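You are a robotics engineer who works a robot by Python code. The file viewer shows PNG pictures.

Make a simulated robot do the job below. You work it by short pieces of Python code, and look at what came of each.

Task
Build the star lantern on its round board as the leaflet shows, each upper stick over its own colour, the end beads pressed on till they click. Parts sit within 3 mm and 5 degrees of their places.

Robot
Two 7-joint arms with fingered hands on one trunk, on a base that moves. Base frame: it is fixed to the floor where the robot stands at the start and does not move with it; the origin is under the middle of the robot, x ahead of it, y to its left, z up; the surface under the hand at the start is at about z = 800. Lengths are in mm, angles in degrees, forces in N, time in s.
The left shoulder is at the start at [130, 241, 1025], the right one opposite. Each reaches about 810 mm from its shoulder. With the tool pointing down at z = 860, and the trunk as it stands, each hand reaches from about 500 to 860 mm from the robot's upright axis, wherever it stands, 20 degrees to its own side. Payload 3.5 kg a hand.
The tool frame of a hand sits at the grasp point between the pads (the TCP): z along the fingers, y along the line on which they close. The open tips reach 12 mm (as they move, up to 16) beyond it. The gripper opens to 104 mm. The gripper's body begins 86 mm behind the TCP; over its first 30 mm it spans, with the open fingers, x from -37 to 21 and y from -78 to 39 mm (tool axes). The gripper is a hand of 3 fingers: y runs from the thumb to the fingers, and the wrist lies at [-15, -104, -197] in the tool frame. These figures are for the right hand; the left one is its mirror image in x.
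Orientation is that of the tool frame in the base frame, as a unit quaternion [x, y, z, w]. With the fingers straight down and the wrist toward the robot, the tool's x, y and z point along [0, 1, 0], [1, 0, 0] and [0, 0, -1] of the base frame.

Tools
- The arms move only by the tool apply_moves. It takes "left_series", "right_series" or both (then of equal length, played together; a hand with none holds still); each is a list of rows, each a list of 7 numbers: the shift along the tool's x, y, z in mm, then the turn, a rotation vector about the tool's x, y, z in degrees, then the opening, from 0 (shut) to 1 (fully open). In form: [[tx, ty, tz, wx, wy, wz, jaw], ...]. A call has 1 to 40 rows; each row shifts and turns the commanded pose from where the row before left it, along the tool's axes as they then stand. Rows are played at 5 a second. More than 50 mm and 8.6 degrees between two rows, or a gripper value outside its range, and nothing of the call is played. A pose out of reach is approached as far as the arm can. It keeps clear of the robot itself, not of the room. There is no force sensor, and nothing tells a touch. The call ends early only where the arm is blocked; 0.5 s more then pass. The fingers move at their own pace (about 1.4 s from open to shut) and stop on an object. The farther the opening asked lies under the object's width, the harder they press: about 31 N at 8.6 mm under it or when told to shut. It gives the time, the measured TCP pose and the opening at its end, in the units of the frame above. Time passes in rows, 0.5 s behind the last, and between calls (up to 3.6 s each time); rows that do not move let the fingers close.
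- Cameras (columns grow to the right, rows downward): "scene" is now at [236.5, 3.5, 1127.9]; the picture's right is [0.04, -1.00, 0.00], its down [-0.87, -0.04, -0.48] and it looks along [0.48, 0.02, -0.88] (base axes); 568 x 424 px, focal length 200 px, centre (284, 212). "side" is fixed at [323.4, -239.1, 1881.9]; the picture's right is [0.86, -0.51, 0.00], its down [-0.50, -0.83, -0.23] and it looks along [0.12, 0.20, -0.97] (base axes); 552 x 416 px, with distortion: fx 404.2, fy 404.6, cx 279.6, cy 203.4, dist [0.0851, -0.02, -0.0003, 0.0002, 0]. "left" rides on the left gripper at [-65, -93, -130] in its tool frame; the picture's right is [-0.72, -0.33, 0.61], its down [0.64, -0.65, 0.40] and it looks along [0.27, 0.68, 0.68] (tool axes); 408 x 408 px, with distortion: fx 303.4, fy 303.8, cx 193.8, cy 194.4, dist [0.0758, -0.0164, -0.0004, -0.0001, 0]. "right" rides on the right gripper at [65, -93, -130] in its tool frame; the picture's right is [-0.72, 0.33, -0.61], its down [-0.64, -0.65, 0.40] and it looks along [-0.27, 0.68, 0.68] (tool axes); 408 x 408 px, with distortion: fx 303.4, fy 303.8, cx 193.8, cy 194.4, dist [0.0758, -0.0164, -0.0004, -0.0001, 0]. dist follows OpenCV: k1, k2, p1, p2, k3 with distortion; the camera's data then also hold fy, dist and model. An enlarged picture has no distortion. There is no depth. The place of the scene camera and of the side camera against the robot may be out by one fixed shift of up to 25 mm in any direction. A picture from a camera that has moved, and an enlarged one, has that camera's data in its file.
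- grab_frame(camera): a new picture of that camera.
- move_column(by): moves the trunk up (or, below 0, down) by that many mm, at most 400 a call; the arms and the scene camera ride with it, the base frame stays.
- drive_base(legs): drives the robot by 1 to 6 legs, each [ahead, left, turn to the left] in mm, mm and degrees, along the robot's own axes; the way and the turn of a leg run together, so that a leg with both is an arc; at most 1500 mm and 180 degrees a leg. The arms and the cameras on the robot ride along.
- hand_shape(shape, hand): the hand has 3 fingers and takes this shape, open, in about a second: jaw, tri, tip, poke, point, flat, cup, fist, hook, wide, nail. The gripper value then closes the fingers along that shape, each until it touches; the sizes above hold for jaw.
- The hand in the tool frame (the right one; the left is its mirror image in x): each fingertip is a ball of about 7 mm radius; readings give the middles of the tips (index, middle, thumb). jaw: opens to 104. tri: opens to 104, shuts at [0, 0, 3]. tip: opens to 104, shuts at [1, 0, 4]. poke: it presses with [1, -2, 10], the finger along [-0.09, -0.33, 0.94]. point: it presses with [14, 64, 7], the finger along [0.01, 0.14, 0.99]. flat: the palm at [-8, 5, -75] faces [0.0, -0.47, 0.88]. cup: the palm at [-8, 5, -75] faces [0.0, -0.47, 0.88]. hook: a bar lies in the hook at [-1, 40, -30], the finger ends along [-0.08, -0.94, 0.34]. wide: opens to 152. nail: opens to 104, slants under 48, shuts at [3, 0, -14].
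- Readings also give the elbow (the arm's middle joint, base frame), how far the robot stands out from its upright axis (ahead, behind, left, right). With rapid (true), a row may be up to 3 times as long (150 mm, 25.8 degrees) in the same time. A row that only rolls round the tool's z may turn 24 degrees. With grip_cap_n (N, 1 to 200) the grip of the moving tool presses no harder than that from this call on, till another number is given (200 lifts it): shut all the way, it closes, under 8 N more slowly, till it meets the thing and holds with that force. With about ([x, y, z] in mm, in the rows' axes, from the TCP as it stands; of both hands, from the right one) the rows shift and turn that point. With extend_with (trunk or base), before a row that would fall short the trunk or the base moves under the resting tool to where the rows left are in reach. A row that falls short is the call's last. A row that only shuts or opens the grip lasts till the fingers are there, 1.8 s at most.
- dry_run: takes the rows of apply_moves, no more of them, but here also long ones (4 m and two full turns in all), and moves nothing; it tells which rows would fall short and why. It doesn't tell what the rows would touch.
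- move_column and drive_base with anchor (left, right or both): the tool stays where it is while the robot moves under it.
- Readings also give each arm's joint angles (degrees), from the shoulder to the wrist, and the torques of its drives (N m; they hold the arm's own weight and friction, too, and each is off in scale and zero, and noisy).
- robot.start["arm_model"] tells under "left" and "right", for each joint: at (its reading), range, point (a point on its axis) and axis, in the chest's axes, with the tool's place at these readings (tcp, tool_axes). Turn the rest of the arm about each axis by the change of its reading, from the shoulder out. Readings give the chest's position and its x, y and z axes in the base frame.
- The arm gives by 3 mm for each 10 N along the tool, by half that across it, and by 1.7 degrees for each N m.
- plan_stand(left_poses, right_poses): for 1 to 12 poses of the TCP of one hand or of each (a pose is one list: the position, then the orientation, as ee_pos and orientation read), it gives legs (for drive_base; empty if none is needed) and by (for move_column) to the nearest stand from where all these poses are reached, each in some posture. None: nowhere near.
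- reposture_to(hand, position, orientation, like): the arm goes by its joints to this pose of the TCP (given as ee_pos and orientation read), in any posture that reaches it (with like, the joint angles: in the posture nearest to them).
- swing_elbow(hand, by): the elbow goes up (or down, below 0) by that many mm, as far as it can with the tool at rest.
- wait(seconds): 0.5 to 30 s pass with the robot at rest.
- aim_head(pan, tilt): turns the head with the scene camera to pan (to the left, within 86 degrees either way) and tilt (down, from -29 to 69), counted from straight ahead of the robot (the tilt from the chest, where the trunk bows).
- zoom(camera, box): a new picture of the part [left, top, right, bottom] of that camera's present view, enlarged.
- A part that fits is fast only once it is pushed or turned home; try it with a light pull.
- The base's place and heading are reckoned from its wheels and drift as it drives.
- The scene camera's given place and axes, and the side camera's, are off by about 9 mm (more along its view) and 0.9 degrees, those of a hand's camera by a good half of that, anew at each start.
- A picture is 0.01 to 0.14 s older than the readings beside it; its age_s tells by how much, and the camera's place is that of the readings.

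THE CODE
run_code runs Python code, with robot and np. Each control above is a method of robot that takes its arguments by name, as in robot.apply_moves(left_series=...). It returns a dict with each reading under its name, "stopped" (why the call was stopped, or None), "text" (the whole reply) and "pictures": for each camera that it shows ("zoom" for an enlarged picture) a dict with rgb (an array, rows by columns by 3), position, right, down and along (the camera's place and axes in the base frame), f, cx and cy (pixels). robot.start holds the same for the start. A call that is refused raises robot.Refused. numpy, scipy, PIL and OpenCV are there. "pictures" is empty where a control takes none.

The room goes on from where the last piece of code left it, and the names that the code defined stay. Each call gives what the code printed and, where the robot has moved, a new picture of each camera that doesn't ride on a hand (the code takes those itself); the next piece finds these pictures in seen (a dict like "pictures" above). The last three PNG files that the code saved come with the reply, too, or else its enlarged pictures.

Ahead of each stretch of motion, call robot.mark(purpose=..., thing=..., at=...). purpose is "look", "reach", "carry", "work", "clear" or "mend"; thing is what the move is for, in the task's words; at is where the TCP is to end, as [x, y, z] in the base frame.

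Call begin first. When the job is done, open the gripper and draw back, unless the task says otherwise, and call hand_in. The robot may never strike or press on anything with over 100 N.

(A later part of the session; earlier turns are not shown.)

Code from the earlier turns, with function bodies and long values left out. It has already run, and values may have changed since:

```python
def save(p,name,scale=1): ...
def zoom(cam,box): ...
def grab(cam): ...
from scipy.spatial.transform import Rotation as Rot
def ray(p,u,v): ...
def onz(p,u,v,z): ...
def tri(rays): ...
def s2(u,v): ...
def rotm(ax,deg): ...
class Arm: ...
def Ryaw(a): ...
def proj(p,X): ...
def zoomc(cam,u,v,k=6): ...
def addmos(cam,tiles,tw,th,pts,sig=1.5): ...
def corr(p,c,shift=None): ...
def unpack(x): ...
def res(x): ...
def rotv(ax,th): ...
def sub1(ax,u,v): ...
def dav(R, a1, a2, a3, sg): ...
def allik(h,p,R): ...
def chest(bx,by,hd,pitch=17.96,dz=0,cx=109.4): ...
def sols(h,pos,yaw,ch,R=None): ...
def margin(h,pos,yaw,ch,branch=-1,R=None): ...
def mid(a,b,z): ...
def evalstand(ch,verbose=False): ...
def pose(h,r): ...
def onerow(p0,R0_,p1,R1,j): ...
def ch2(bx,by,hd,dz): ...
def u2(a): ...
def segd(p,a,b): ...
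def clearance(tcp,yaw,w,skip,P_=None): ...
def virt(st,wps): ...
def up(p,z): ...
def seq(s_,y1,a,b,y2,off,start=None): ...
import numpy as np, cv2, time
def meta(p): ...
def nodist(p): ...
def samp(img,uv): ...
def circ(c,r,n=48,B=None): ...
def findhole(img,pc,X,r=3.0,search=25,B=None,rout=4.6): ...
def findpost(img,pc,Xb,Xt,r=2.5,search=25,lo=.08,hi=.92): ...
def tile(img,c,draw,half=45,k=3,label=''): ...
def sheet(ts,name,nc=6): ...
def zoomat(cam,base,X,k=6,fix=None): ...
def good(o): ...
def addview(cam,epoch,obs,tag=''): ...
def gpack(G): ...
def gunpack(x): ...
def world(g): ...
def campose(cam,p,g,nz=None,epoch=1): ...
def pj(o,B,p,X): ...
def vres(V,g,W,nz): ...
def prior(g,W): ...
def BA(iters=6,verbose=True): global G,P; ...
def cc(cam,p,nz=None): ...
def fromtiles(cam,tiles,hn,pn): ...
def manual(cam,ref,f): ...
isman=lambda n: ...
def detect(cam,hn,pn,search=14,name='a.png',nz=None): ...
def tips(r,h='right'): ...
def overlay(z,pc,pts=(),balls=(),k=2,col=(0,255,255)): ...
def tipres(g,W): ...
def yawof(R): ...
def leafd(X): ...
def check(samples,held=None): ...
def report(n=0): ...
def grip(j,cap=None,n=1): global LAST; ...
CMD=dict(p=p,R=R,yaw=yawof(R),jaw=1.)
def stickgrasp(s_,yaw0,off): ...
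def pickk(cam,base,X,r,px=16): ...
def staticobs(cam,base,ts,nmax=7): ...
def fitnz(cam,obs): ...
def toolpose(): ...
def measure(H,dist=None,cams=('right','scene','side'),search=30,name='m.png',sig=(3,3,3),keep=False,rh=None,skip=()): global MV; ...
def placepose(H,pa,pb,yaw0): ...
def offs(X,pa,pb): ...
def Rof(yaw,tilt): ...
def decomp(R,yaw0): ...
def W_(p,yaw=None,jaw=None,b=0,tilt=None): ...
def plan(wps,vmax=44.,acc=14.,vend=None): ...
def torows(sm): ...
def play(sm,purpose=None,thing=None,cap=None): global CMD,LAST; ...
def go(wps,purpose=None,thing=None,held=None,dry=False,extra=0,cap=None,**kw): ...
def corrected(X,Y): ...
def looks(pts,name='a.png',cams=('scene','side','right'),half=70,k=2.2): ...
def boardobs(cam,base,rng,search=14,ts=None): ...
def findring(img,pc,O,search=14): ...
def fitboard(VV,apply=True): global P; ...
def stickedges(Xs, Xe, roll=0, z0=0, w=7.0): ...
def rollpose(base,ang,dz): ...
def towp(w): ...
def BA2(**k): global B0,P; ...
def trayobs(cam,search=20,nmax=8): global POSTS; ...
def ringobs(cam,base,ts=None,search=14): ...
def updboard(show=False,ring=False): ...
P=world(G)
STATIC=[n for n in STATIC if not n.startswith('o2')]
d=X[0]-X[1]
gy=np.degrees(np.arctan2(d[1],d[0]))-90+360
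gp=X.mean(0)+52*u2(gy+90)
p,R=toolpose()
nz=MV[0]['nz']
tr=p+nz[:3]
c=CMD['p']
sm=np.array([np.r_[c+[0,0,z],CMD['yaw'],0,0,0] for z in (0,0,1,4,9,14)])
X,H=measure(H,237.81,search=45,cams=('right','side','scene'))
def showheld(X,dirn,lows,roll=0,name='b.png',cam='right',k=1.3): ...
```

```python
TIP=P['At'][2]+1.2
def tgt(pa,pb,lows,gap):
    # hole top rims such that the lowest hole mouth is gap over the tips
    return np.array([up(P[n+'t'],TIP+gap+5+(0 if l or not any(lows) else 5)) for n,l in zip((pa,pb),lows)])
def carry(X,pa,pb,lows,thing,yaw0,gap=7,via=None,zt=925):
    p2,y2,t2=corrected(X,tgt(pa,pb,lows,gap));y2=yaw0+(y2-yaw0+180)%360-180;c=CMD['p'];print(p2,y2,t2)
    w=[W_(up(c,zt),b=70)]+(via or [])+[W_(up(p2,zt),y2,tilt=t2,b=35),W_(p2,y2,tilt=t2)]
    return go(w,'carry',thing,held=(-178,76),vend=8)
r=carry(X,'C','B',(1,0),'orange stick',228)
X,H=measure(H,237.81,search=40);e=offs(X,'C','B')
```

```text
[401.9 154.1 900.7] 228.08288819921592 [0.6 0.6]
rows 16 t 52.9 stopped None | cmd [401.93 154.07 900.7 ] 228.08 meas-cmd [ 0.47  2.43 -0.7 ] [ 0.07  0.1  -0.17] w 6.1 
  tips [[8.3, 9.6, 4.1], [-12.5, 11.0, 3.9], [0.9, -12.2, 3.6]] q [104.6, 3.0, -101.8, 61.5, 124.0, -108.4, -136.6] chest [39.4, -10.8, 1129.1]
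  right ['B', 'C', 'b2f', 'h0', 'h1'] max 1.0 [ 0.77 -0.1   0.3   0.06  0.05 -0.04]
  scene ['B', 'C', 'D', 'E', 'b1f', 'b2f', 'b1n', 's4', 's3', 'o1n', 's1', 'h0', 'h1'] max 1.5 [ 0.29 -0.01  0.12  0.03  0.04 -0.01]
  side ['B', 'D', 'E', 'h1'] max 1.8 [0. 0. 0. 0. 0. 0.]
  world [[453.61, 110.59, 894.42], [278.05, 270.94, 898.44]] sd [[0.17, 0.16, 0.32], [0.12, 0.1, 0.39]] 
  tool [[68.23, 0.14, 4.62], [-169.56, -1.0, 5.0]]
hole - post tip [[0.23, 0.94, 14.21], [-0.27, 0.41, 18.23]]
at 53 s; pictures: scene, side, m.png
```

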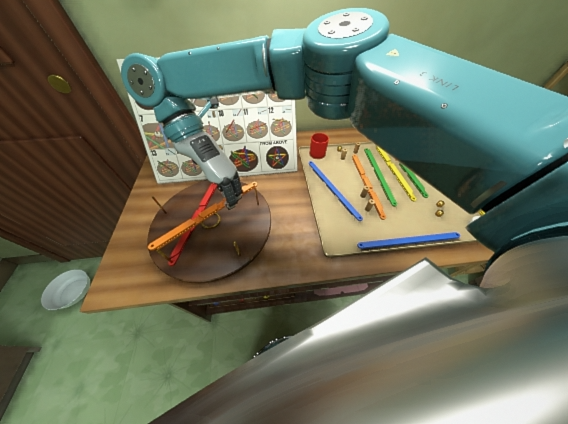

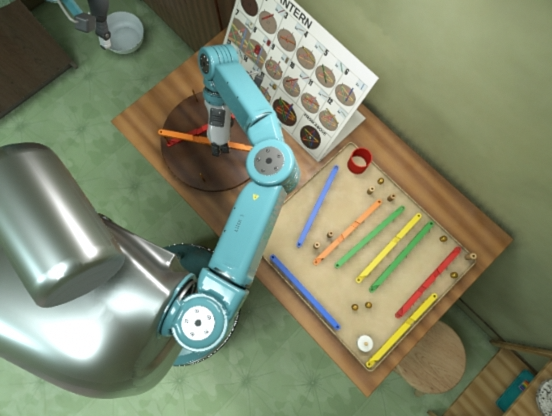

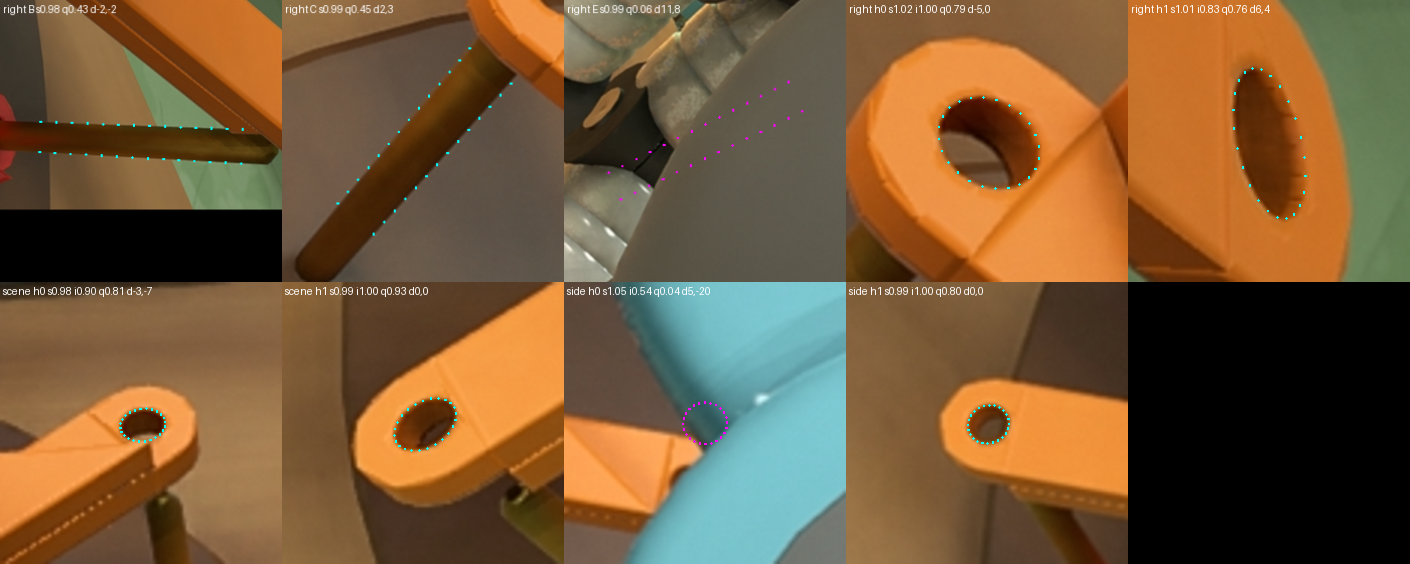

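```python
def inhand(H):
    b=grab('right');p,R=toolpose();out=[]
    for h in H:
        q=cc('right',nodist(b));u,v=proj(q,p+R@h)[0];z=zoomc('right',u,v,3);out.append((z,proj(cc('right',z),p+R@h)[0]))
    return out
def cmpinhand(ref,H,name='a.png'):
    cur=inhand(H);rows=[]
    for (z0,c0),(z1,c1) in zip(ref,cur):
        rows.append(np.hstack([tile(z['rgb'],c,[([c],(0,255,255))],half=70,k=2.6,label=l) for z,c,l in ((z0,c0,'before'),(z1,c1,'now'))]))
    save(np.vstack(rows),name);return cur
REF=inhand(H)
c=CMD['p']-np.r_[e[:,:2].mean(0),0]
r=go([W_(c+[0,0,-4],b=2),W_(c+[0,0,-24])],'carry','orange stick',acc=3,vmax=4.5)
cmpinhand(REF,H)
VV,x=updboard()
```

```text
rows 7 t 54.6 stopped None | cmd [401.95 153.4  876.7 ] 228.08 meas-cmd [1.15 3.4  0.9 ] [ 0.28  0.02 -0.03] w 6.2 
  tips [[4.8, 10.2, 4.1], [-12.4, 9.8, 4.2], [0.9, -12.2, 3.6]] q [102.0, 3.0, -102.3, 61.3, 121.8, -106.7, -137.4] chest [39.6, -10.9, 1129.1]
[['B', 'D', 'E'], ['B', 'C', 'D', 'E', 'b2f', 'b1n', 's4', 's3', 'o1n', 's1', 'g1n', 's2']]
board shift [ 0.12 -0.03  0.  ] sd [0.12 0.3  0.05] max 1.6 [array([ 0., -0., -0., -0.,  0., -0.]), array([ 0.04,  0.15, -0.16,  0.  ,  0.01, -0.  ])]
at 55 s; pictures: scene, side, a.png
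```

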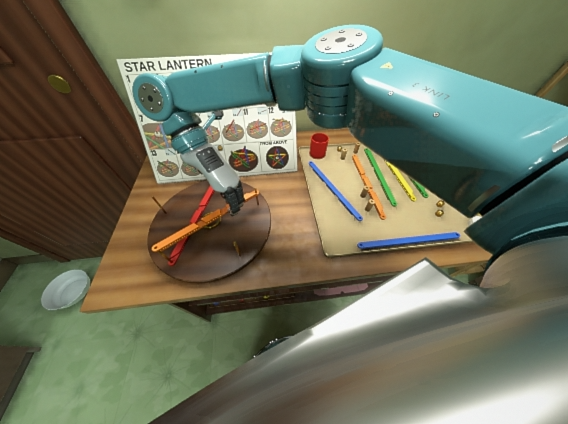

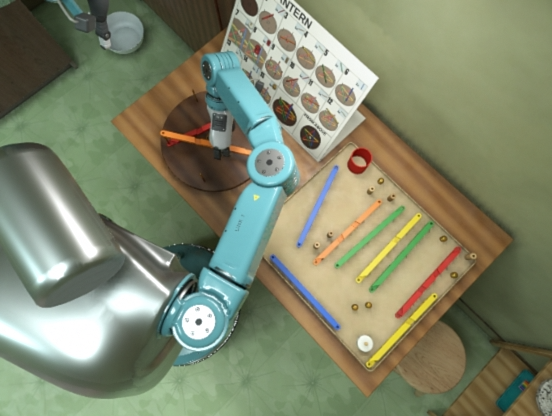

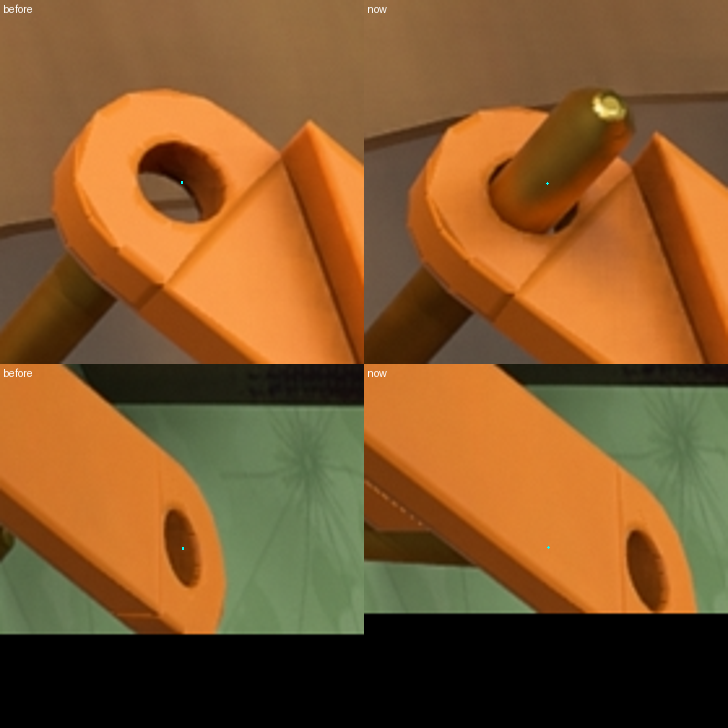

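```python
looks([P['Bt']+[0,0,2],P['Ct']-[0,0,6]],half=50,k=5)
```

```text
at 55 s; pictures: a.png
```

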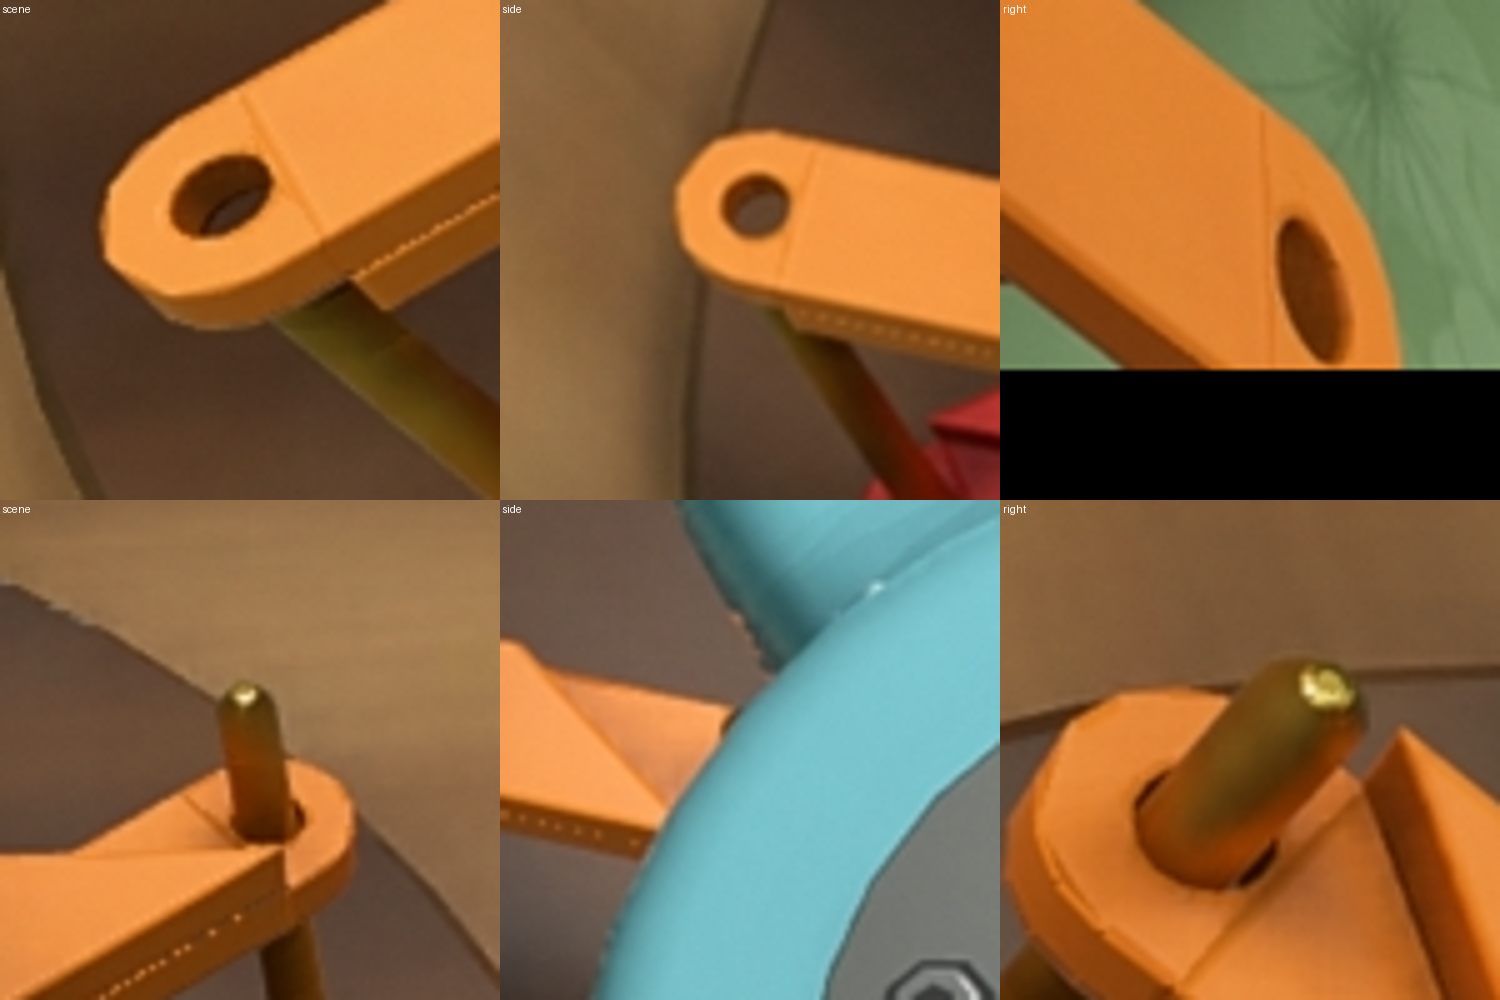

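```python
p,R=toolpose()
Hg=np.array([(P['Bt']+[0,0,6.5]-p)@R])
X1,H1=measure(Hg,None,search=40);print(X1[0]-P['Bt'],H1-H[1])
```

```text
right ['B', 'h0'] max 0.4 [-0.03  0.49  0.44  0.05  0.02 -0.03]
  scene ['B', 'C', 'D', 'E', 'b1f', 'b2f', 'b1n', 's4', 's3', 'o1n', 's1', 'h0'] max 1.2 [ 0.16 -0.13  0.07  0.04  0.03 -0.  ]
  side ['B', 'D', 'E', 'h0'] max 2.1 [0. 0. 0. 0. 0. 0.]
  world [[280.5, 271.76, 886.1]] sd [[0.14, 0.11, 0.45]] 
  tool [[-167.81, -3.17, -4.8]]
[2.1 1.3 5.9] [[ 1.8 -2.2 -9.8]]
at 55 s; pictures: m.png
```

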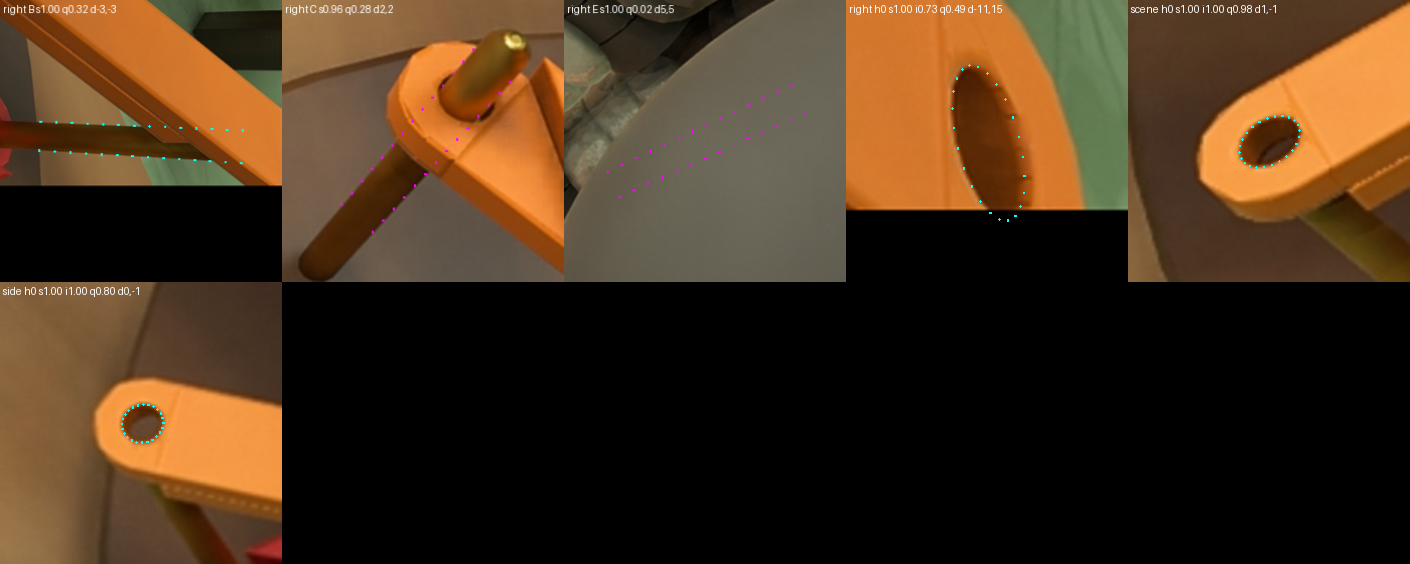

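```python
Xn=np.array([P['Ct']+[0,0,-9.8],X1[0]])
Y=np.array([Xn[0],P['Bt']+[-.2,-.15,5.0]])
p2,y2,t2=corrected(Xn,Y);print(p2-CMD['p'],y2,t2)
Y=np.array([Xn[0],P['Bt']+[-.2,-.15,0.5]])
p3,y3,t3=corrected(Xn,Y)
sm=np.array([np.r_[p2,y2,0,t2],np.r_[p2,y2,0,t2],np.r_[(p2+p3)/2,y3,0,(t2+t3)/2],np.r_[p3,y3,0,t3]])
r=play(sm,'mend','orange stick')
looks([P['Bt']+[0,0,2],P['Ct']-[0,0,6]],half=50,k=4)
```

```text
[-0.8 -0.3 -0.3] 228.70388702354865 [0.4 0.5]
rows 4 t 55.5 stopped None | cmd [401.19 153.08 875.13] 228.7 meas-cmd [0.71 2.72 1.07] [ 0.4  -0.08  0.08] w 6.2 
  tips [[4.8, 10.2, 4.1], [-12.4, 9.8, 4.2], [0.9, -12.2, 3.6]] q [102.0, 2.3, -102.8, 61.2, 121.1, -107.0, -137.3] chest [39.5, -10.8, 1129.1]
at 56 s; pictures: scene, side, a.png
```

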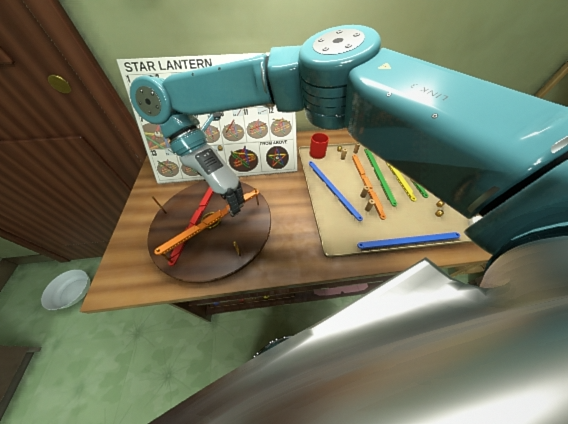

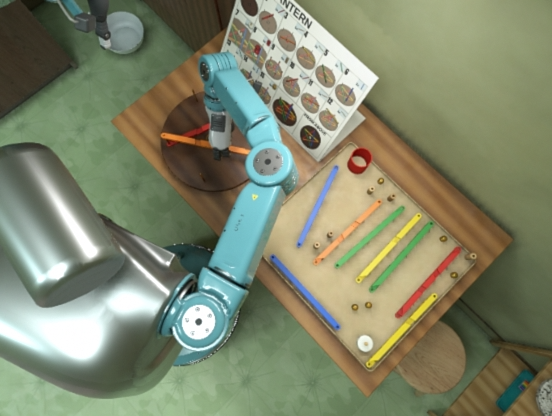

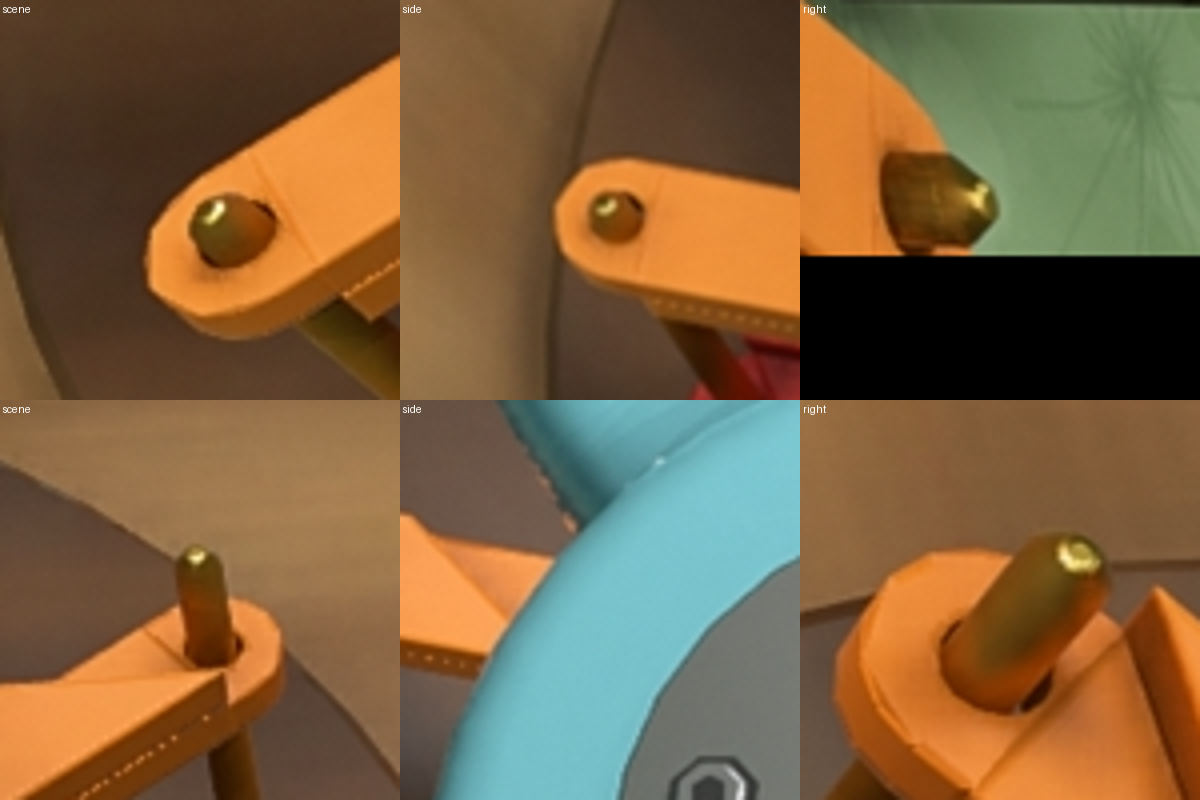

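```python
REF=inhand(H)
c=CMD['p']
r=go([W_(c+[0,0,-14])],'carry','orange stick',acc=3,vmax=5)
cur=cmpinhand(REF,H)
```

```text
rows 5 t 56.9 stopped None | cmd [401.19 153.08 861.13] 228.7 meas-cmd [ 1.91  0.62 -0.03] [0.23 0.11 0.08] w 6.1 
  tips [[4.9, 10.4, 2.6], [-12.4, 9.8, 4.2], [0.2, -12.7, 3.4]] q [101.0, 1.8, -104.5, 60.3, 121.0, -105.5, -138.3] chest [38.4, -11.4, 1130.5]
at 57 s; pictures: scene, side, a.png
```

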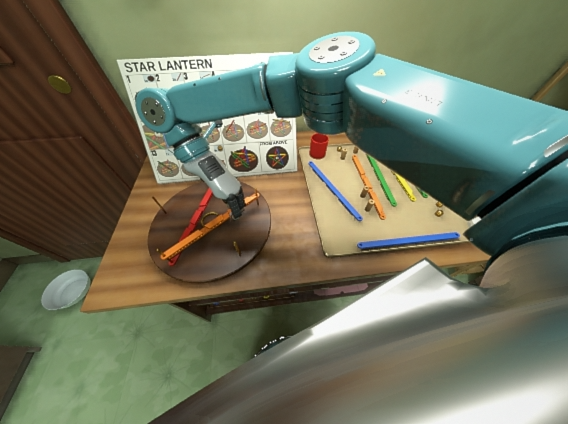

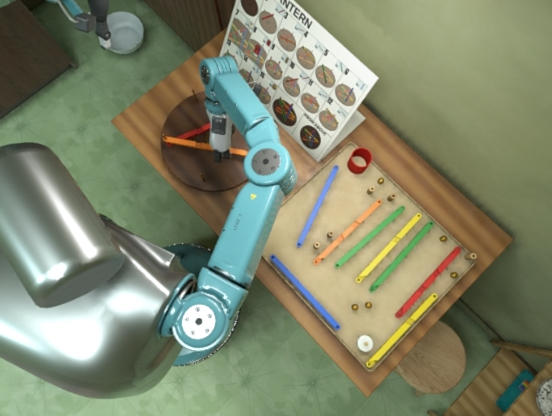

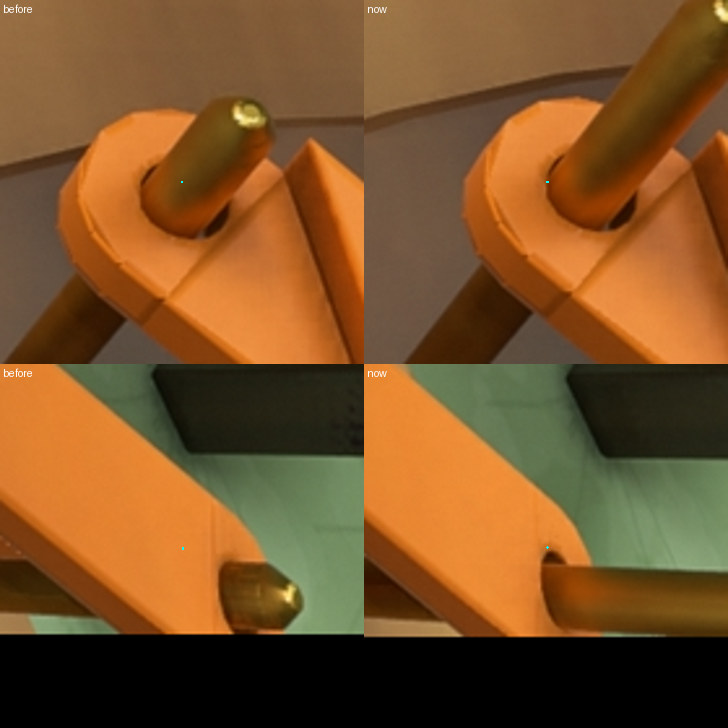

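```python
c=CMD['p']
r=go([W_(up(c,829.8))],'carry','orange stick',acc=3,vmax=6)
cur=cmpinhand(REF,H)
looks([P['Bb']+[0,0,10],P['Cb']+[0,0,8]],'b.png',half=55,k=4)
```

```text
rows 8 t 58.8 stopped None | cmd [401.19 153.08 829.8 ] 228.7 meas-cmd [1.41 1.82 1.3 ] [0.23 0.11 0.08] w 6.1 
  tips [[4.9, 10.4, 2.6], [-12.4, 9.8, 4.2], [0.2, -12.7, 3.4]] q [97.4, 0.8, -105.3, 57.9, 118.2, -103.7, -140.0] chest [38.3, -11.4, 1130.5]
at 59 s; pictures: scene, side, a.png, b.png
```

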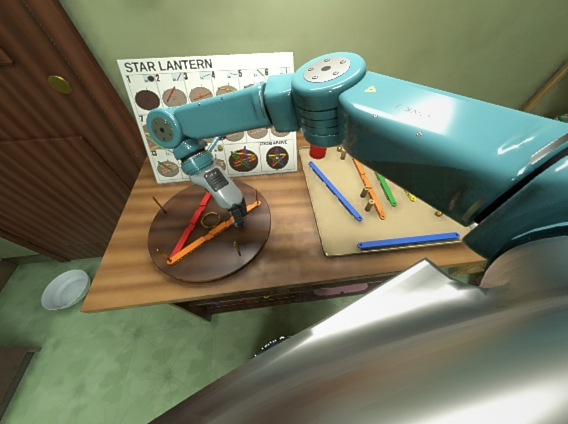

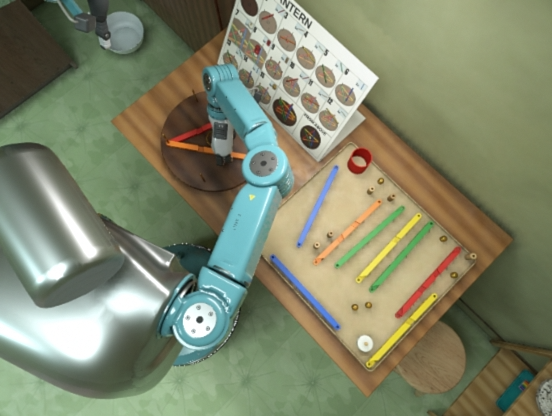

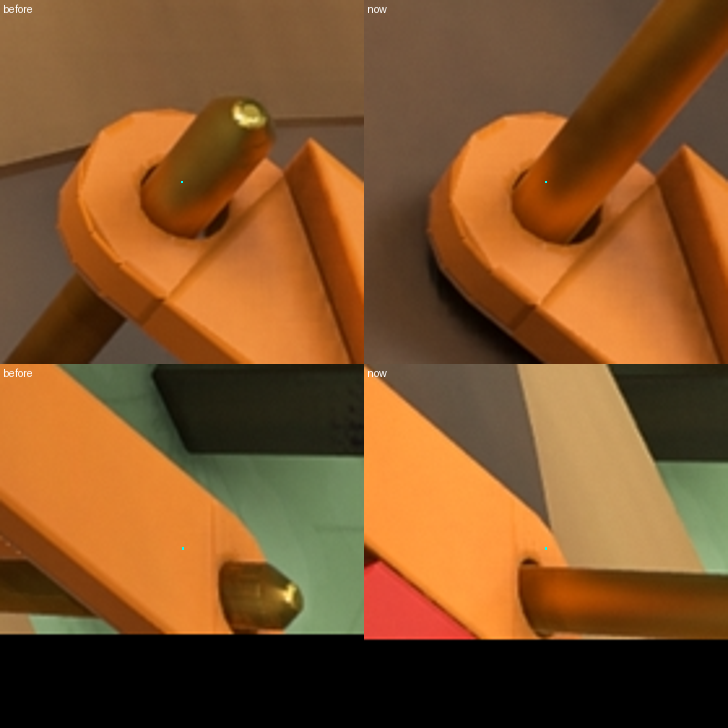

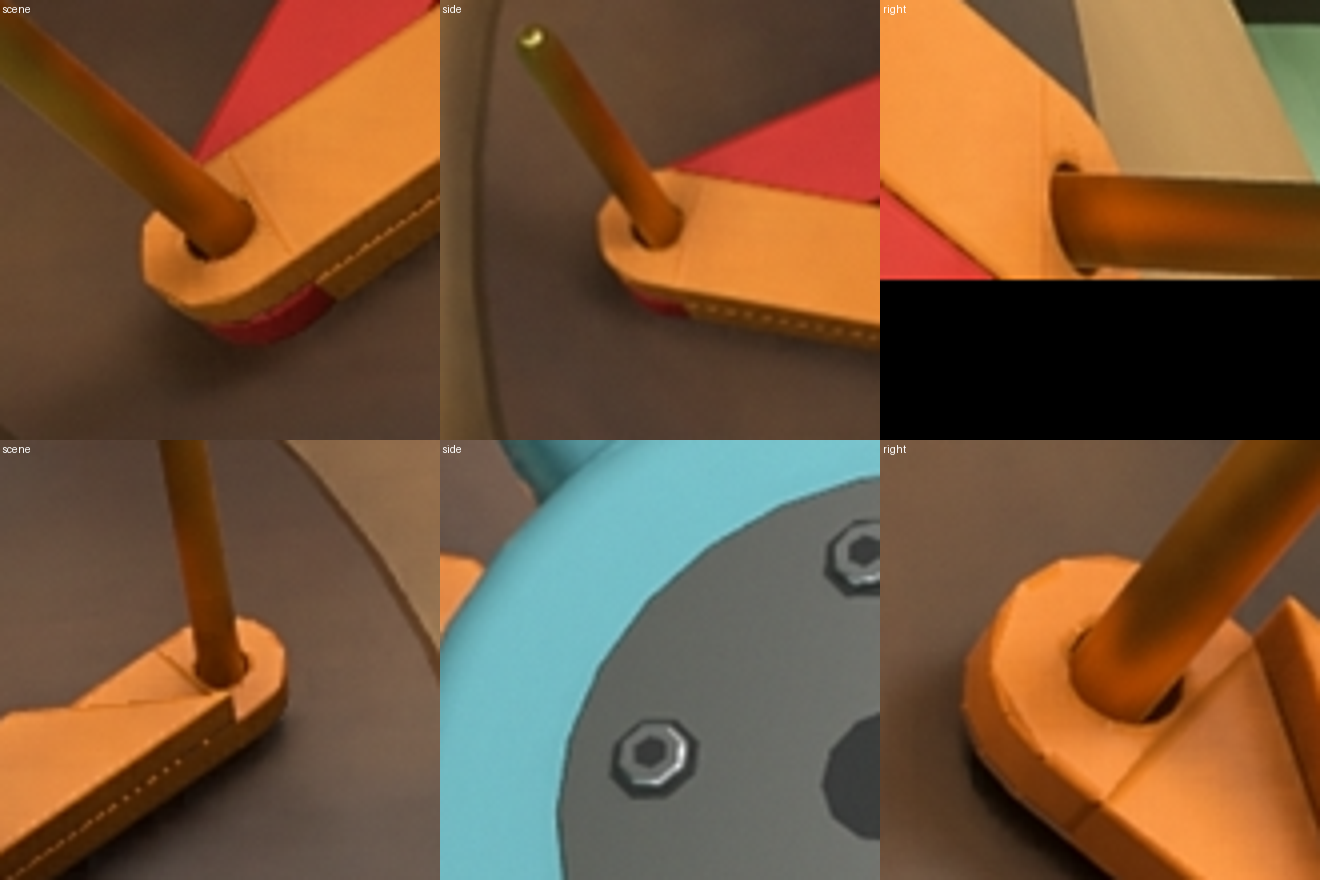

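```python
def release(thing,j=.24):
    robot.mark(purpose='clear',thing=thing,at=[float(x) for x in CMD['p']]);grip(j)
def truepose():
    o=trayobs('right',nmax=7);nz,e=fitnz('right',o);p,R=toolpose()
    with np.printoptions(precision=2): print('static',[x[1] for x in o],nz,round(e,1),'true',p+nz[:3],'true-cmd',p+nz[:3]-CMD['p'])
    return p+nz[:3],Rot.from_rotvec(np.radians(nz[3:])).as_matrix()@R
release('orange stick')
gp,gy=stickgrasp('y1',104,52);print(gp,gy,clearance(gp,gy,26,['y1','o2','r1']))
BIAS=np.array([.6,1.9,.6])
c=CMD['p'];g=gp-BIAS
r=go([W_(up(c,915),tilt=[0,0],b=45),W_(up(g,915),gy,.25,b=70),W_(up(g,818),gy,.25)],'reach','yellow stick',vend=6)
tp,tR=truepose();print((gp-tp)@tR,yawof(tR)-gy)
looks([P['Bb']+[0,0,10],P['Cb']+[0,0,8]],'a.png',cams=('scene','side'),half=55,k=4)
```

```text
rows 1 t 60.1 stopped None | cmd [401.19 153.08 829.8 ] 228.7 meas-cmd [1.41 1.82 1.4 ] [0.34 0.07 0.08] w 23.0 
  tips [[7.3, 18.9, 4.5], [-11.3, 19.9, 4.3], [0.2, -20.9, 2.7]] q [97.4, 0.9, -105.3, 57.9, 118.2, -103.7, -140.0] chest [38.3, -11.4, 1130.5]
[ 580.3 -296.9  804.5] 103.5757178040902 (np.float64(5.7), 't', 'g2')
rows 24 t 65.2 stopped None | cmd [ 579.65 -298.83  818.  ] 103.58 meas-cmd [ 1.55  1.63 -0.7 ] [0.44 0.17 0.09] w 24.4 
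  tips [[5.1, 20.5, 3.6], [-10.9, 20.0, 3.5], [0.5, -19.6, 3.3]] q [97.5, 89.9, -109.3, 76.2, 135.8, -70.4, -101.2] chest [37.6, -9.8, 1131.9]
static ['y1n', 'g1n', 's3', 'o1n', 's4', 'y1f', 'b1n'] [-0.35 -1.75  0.59  0.04 -0.   -0.04] 0.4 true [ 580.85 -298.95  817.89] true-cmd [ 1.19 -0.12 -0.11]
[ 0.1  2.  13.4] 0.053591450769133075
at 65 s; pictures: scene, side, a.png
```

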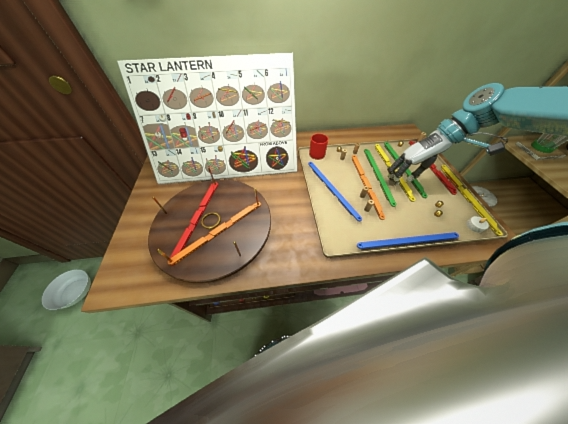

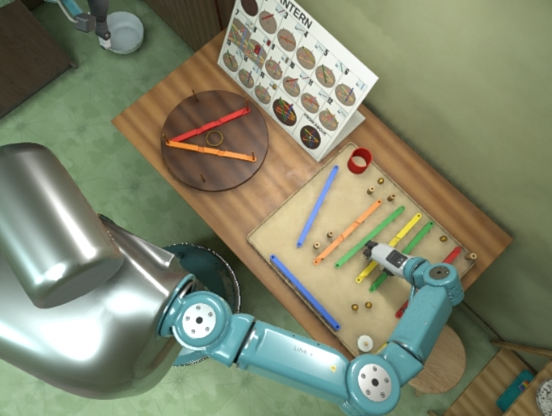

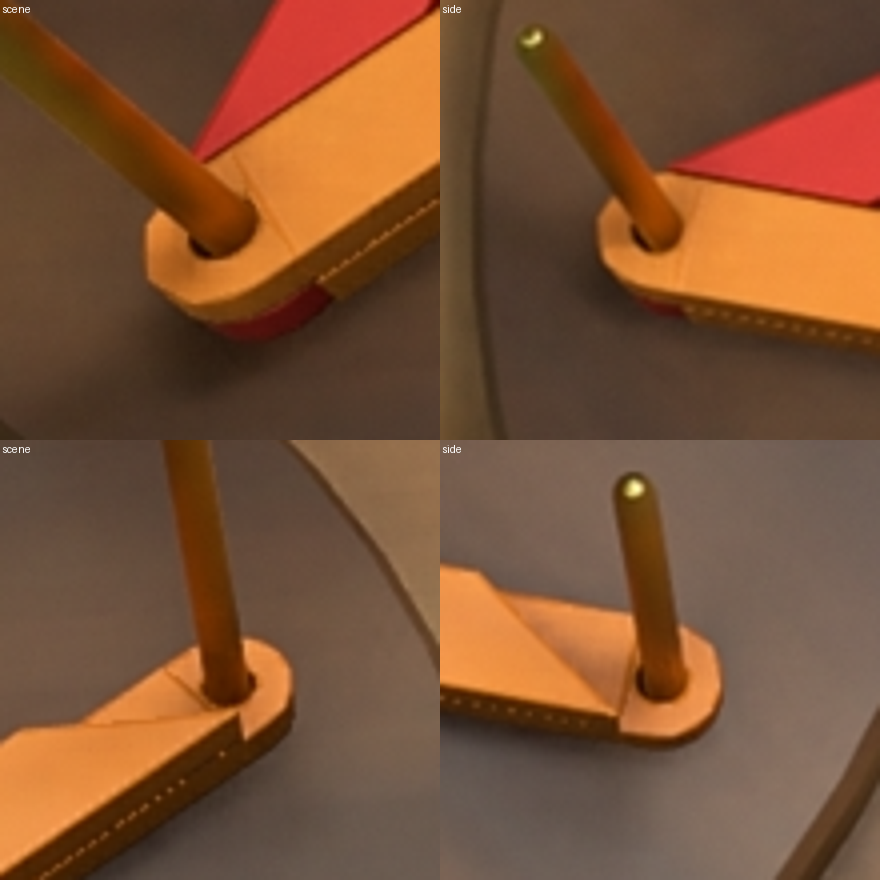

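```python
def closeon(dp,thing,cap=20,dyaw=0):
    c=CMD['p']+dp;y=CMD['yaw']+dyaw;t=CMD['tilt']
    sm=[np.r_[c,y,CMD['jaw'],t]] if np.linalg.norm(dp)>.5 else []
    return play(np.array(sm+[np.r_[c,y,0,t]]*2),'reach',thing,cap=cap)
STATIC=[n for n in STATIC if not n.startswith('y1')]
closeon(np.array([-.4,1.6,-.4]),'yellow stick')
p,R=toolpose();H=(np.array([P['y1n'],P['y1f']])-p)@R;H[:,1]=0
X,H=measure(H,237.81,search=45)
```

```text
rows 3 t 66.7 stopped None | cmd [ 579.25 -297.23  817.6 ] 103.58 meas-cmd [ 0.45  1.63 -0.2 ] [0.46 0.05 0.09] w 7.5 
  tips [[5.4, 11.0, 4.3], [-11.4, 10.8, 5.3], [0.5, -12.4, 2.8]] q [97.5, 89.9, -109.2, 76.6, 135.6, -70.1, -100.8] chest [37.5, -9.8, 1131.9]
  right ['A', 'g1n', 's3', 'o1n', 's4', 'b1n', 'h0'] max 1.0 [-0.46  0.2  -0.11 -0.04 -0.02  0.02]
  scene ['A', 'B', 'C', 'D', 'E', 'g2n', 'g1n', 's3', 'r2n', 'o1n', 's4', 'g1f', 'h0', 'h1'] max 0.8 [ 0.07 -0.12 -0.21  0.03  0.   -0.01]
  side ['A', 'B', 'C', 'D', 'E', 'h0', 'h1'] max 1.3 [0. 0. 0. 0. 0. 0.]
  world [[514.55, -309.42, 809.77], [747.95, -263.98, 814.83]] sd [[0.1, 0.12, 0.2], [0.14, 0.19, 0.38]] 
  tool [[66.18, 1.63, 7.47], [-171.34, -9.42, 2.59]]
at 67 s; pictures: scene, side, m.png
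```

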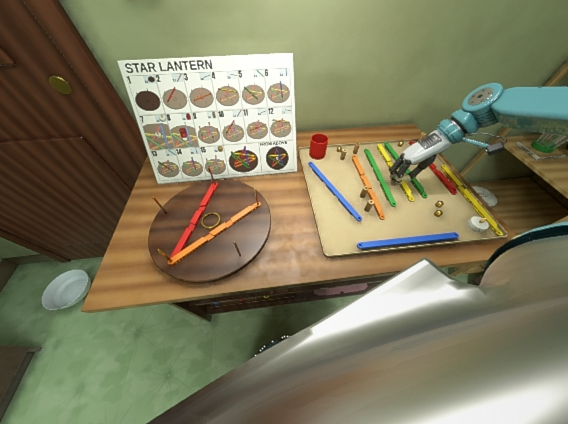

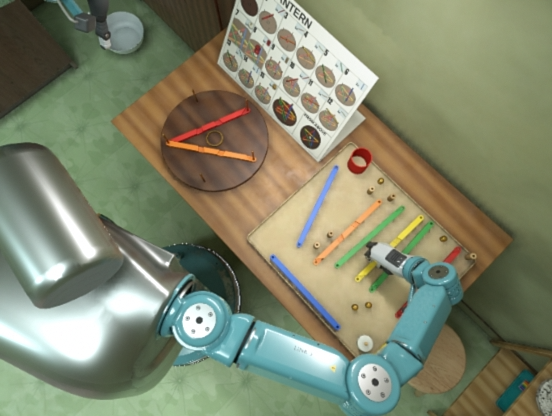

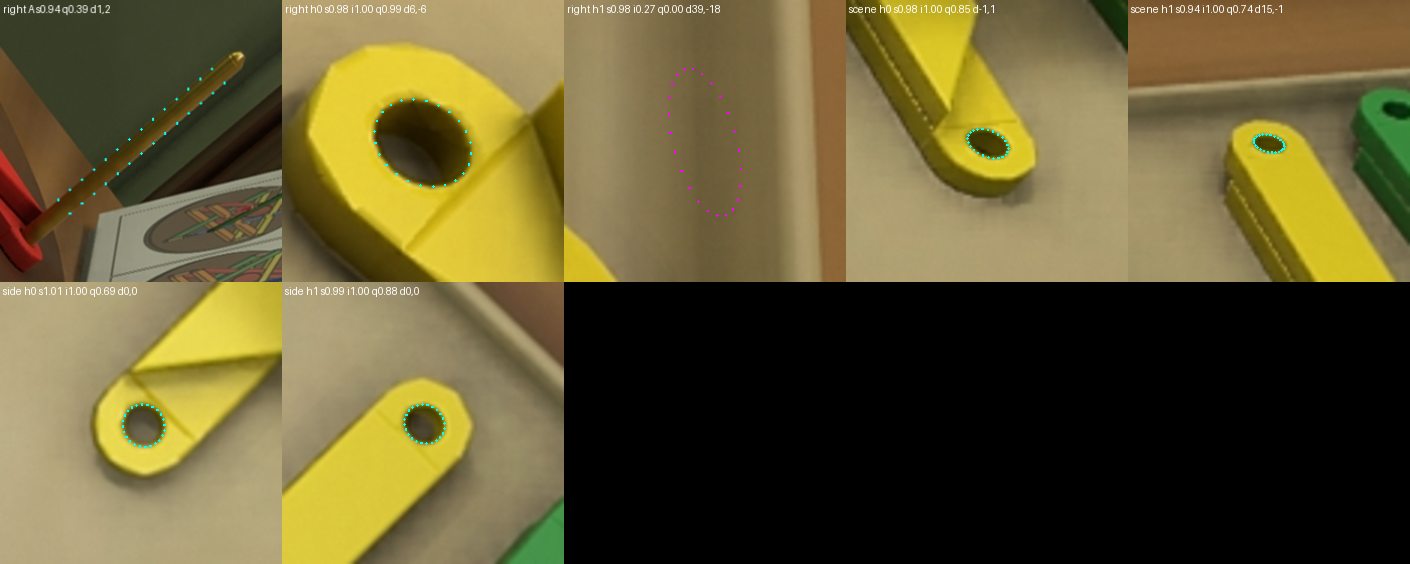

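```python
def tgt(pa,pb,gap,lead):
    return np.array([up(P[pa+'t'],TIP+gap+5+lead),up(P[pb+'t'],TIP+gap+5)])
def carry(H,pa,pb,thing,yaw0,gap=8,lead=4,via=None,zt=925,sag=1.8):
    H=np.array(H);H[:,2]-=H[:,0]*np.radians(sag)
    p,R=toolpose();X=p+H@R.T
    p2,y2,t2=corrected(X,tgt(pa,pb,gap,lead));y2=yaw0+(y2-yaw0+180)%360-180;c=CMD['p'];print(p2,y2,t2)
    w=[W_(up(c,zt),b=70)]+(via or [])+[W_(up(p2,zt),y2,tilt=t2,b=35),W_(p2,y2,tilt=t2)]
    go(w,'carry',thing,held=(H[1,0]-8,H[0,0]+8),vend=6);return H
VV,x=updboard()
H=carry(H,'D','C','yellow stick',10)
X,H=measure(H,237.8,search=45);e=offs(X,'D','C')
```

```text
[['A', 'B', 'C', 'D', 'E'], ['A', 'B', 'C', 'D', 'E', 'g2n', 'g1n', 's3', 'r2n', 'o1n', 's4', 'g1f', 'y2f']]
board shift [-0.02  0.15  0.02] sd [0.1  0.24 0.04] max 0.9 [array([-0., -0.,  0., -0., -0., -0.]), array([ 0.02, -0.08, -0.09,  0.02,  0.01,  0.  ])]
[420.4 276.6 903.6] 14.012087951828278 [0.4 0.1]
rows 21 t 71.3 stopped None | cmd [420.41 276.58 903.61] 14.01 meas-cmd [1.39 0.62 2.49] [ 0.3  -0.16  0.05] w 6.3 
  tips [[4.4, 10.6, 2.9], [-11.4, 10.8, 5.3], [0.1, -12.0, 3.4]] q [100.4, 1.0, -93.9, 86.1, 53.1, -94.2, 103.2] chest [37.7, -10.3, 1131.5]
  right ['D', 'b1f', 'h0'] max 0.6 [-0.04 -0.06 -0.09  0.01  0.02 -0.04]
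  scene ['A', 'B', 'C', 'D', 'E', 'b2f', 'b1n', 's4', 's3', 's1', 'o1n', 'g1n', 'h0', 'h1'] max 1.2 [-0.02 -0.03 -0.23 -0.    0.02  0.02]
  side ['A', 'B', 'E'] max 1.2 [0. 0. 0. 0. 0. 0.]
  world [[409.06, 341.94, 902.89], [450.72, 108.13, 890.28]] sd [[0.34, 0.19, 0.64], [2.42, 0.65, 2.63]] 
  tool [[65.91, 3.36, 3.88], [-171.15, -12.9, 13.76]]
hole - post tip [[2.7, -0.89, 22.68], [-2.81, -1.67, 10.07]]
at 71 s; pictures: scene, side, m.png
```

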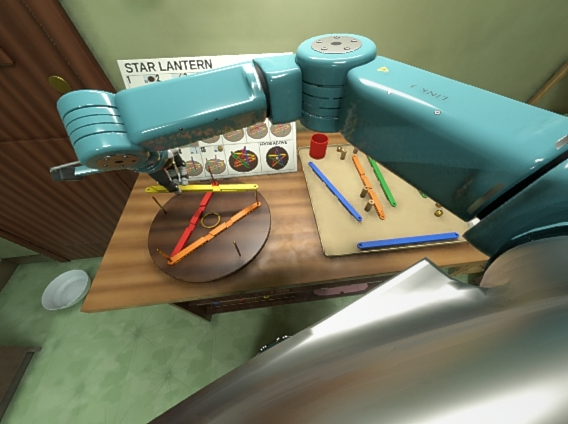

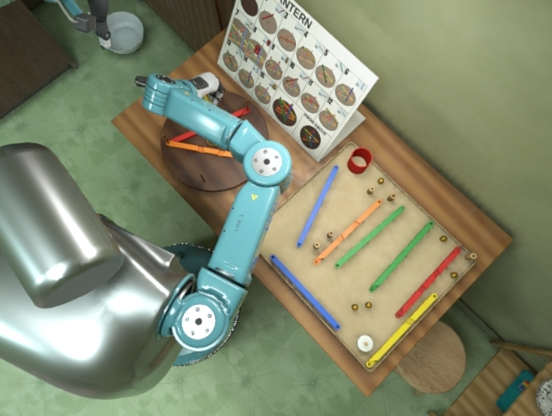

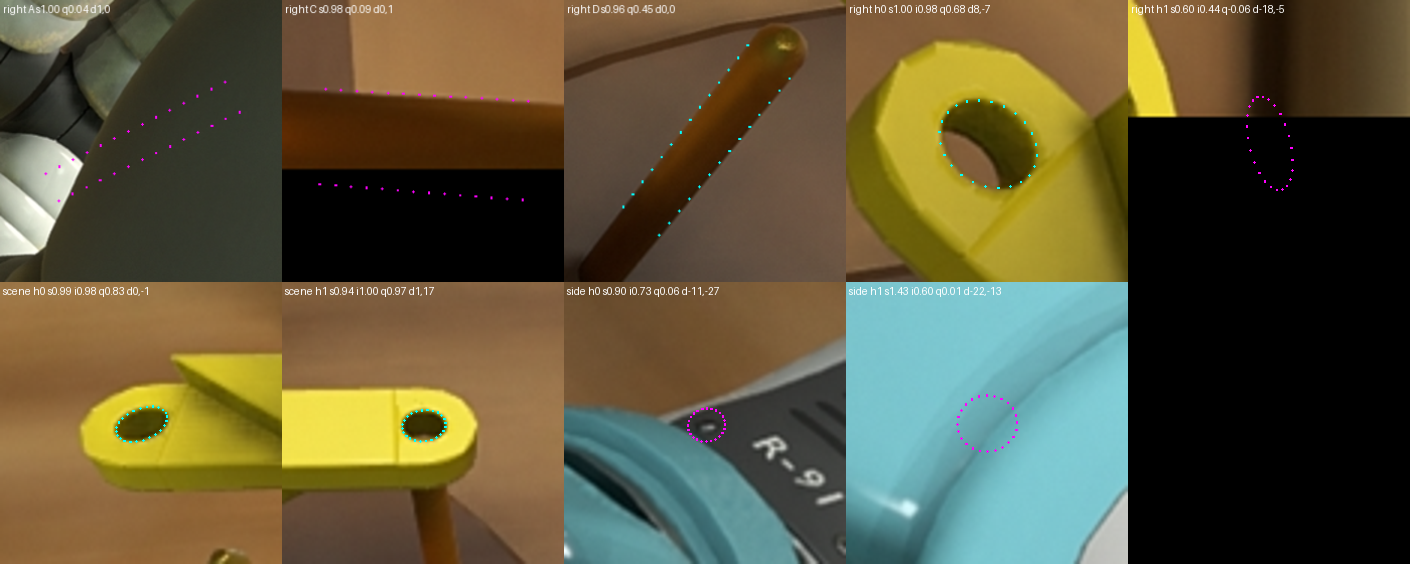

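```python
b=grab('right');z=zoom('right',[260,290,378,408]);nzr=MV[0]['nz']
Y=X-[[0,0,0],[0,0,5]]
save(overlay(z,cc('right',z,nzr),stickedges(Y[1],Y[0],0),k=3),'a.png')
bl=grab('left');save(bl,'b.png',2)
```

```text
at 71 s; pictures: a.png, b.png
```

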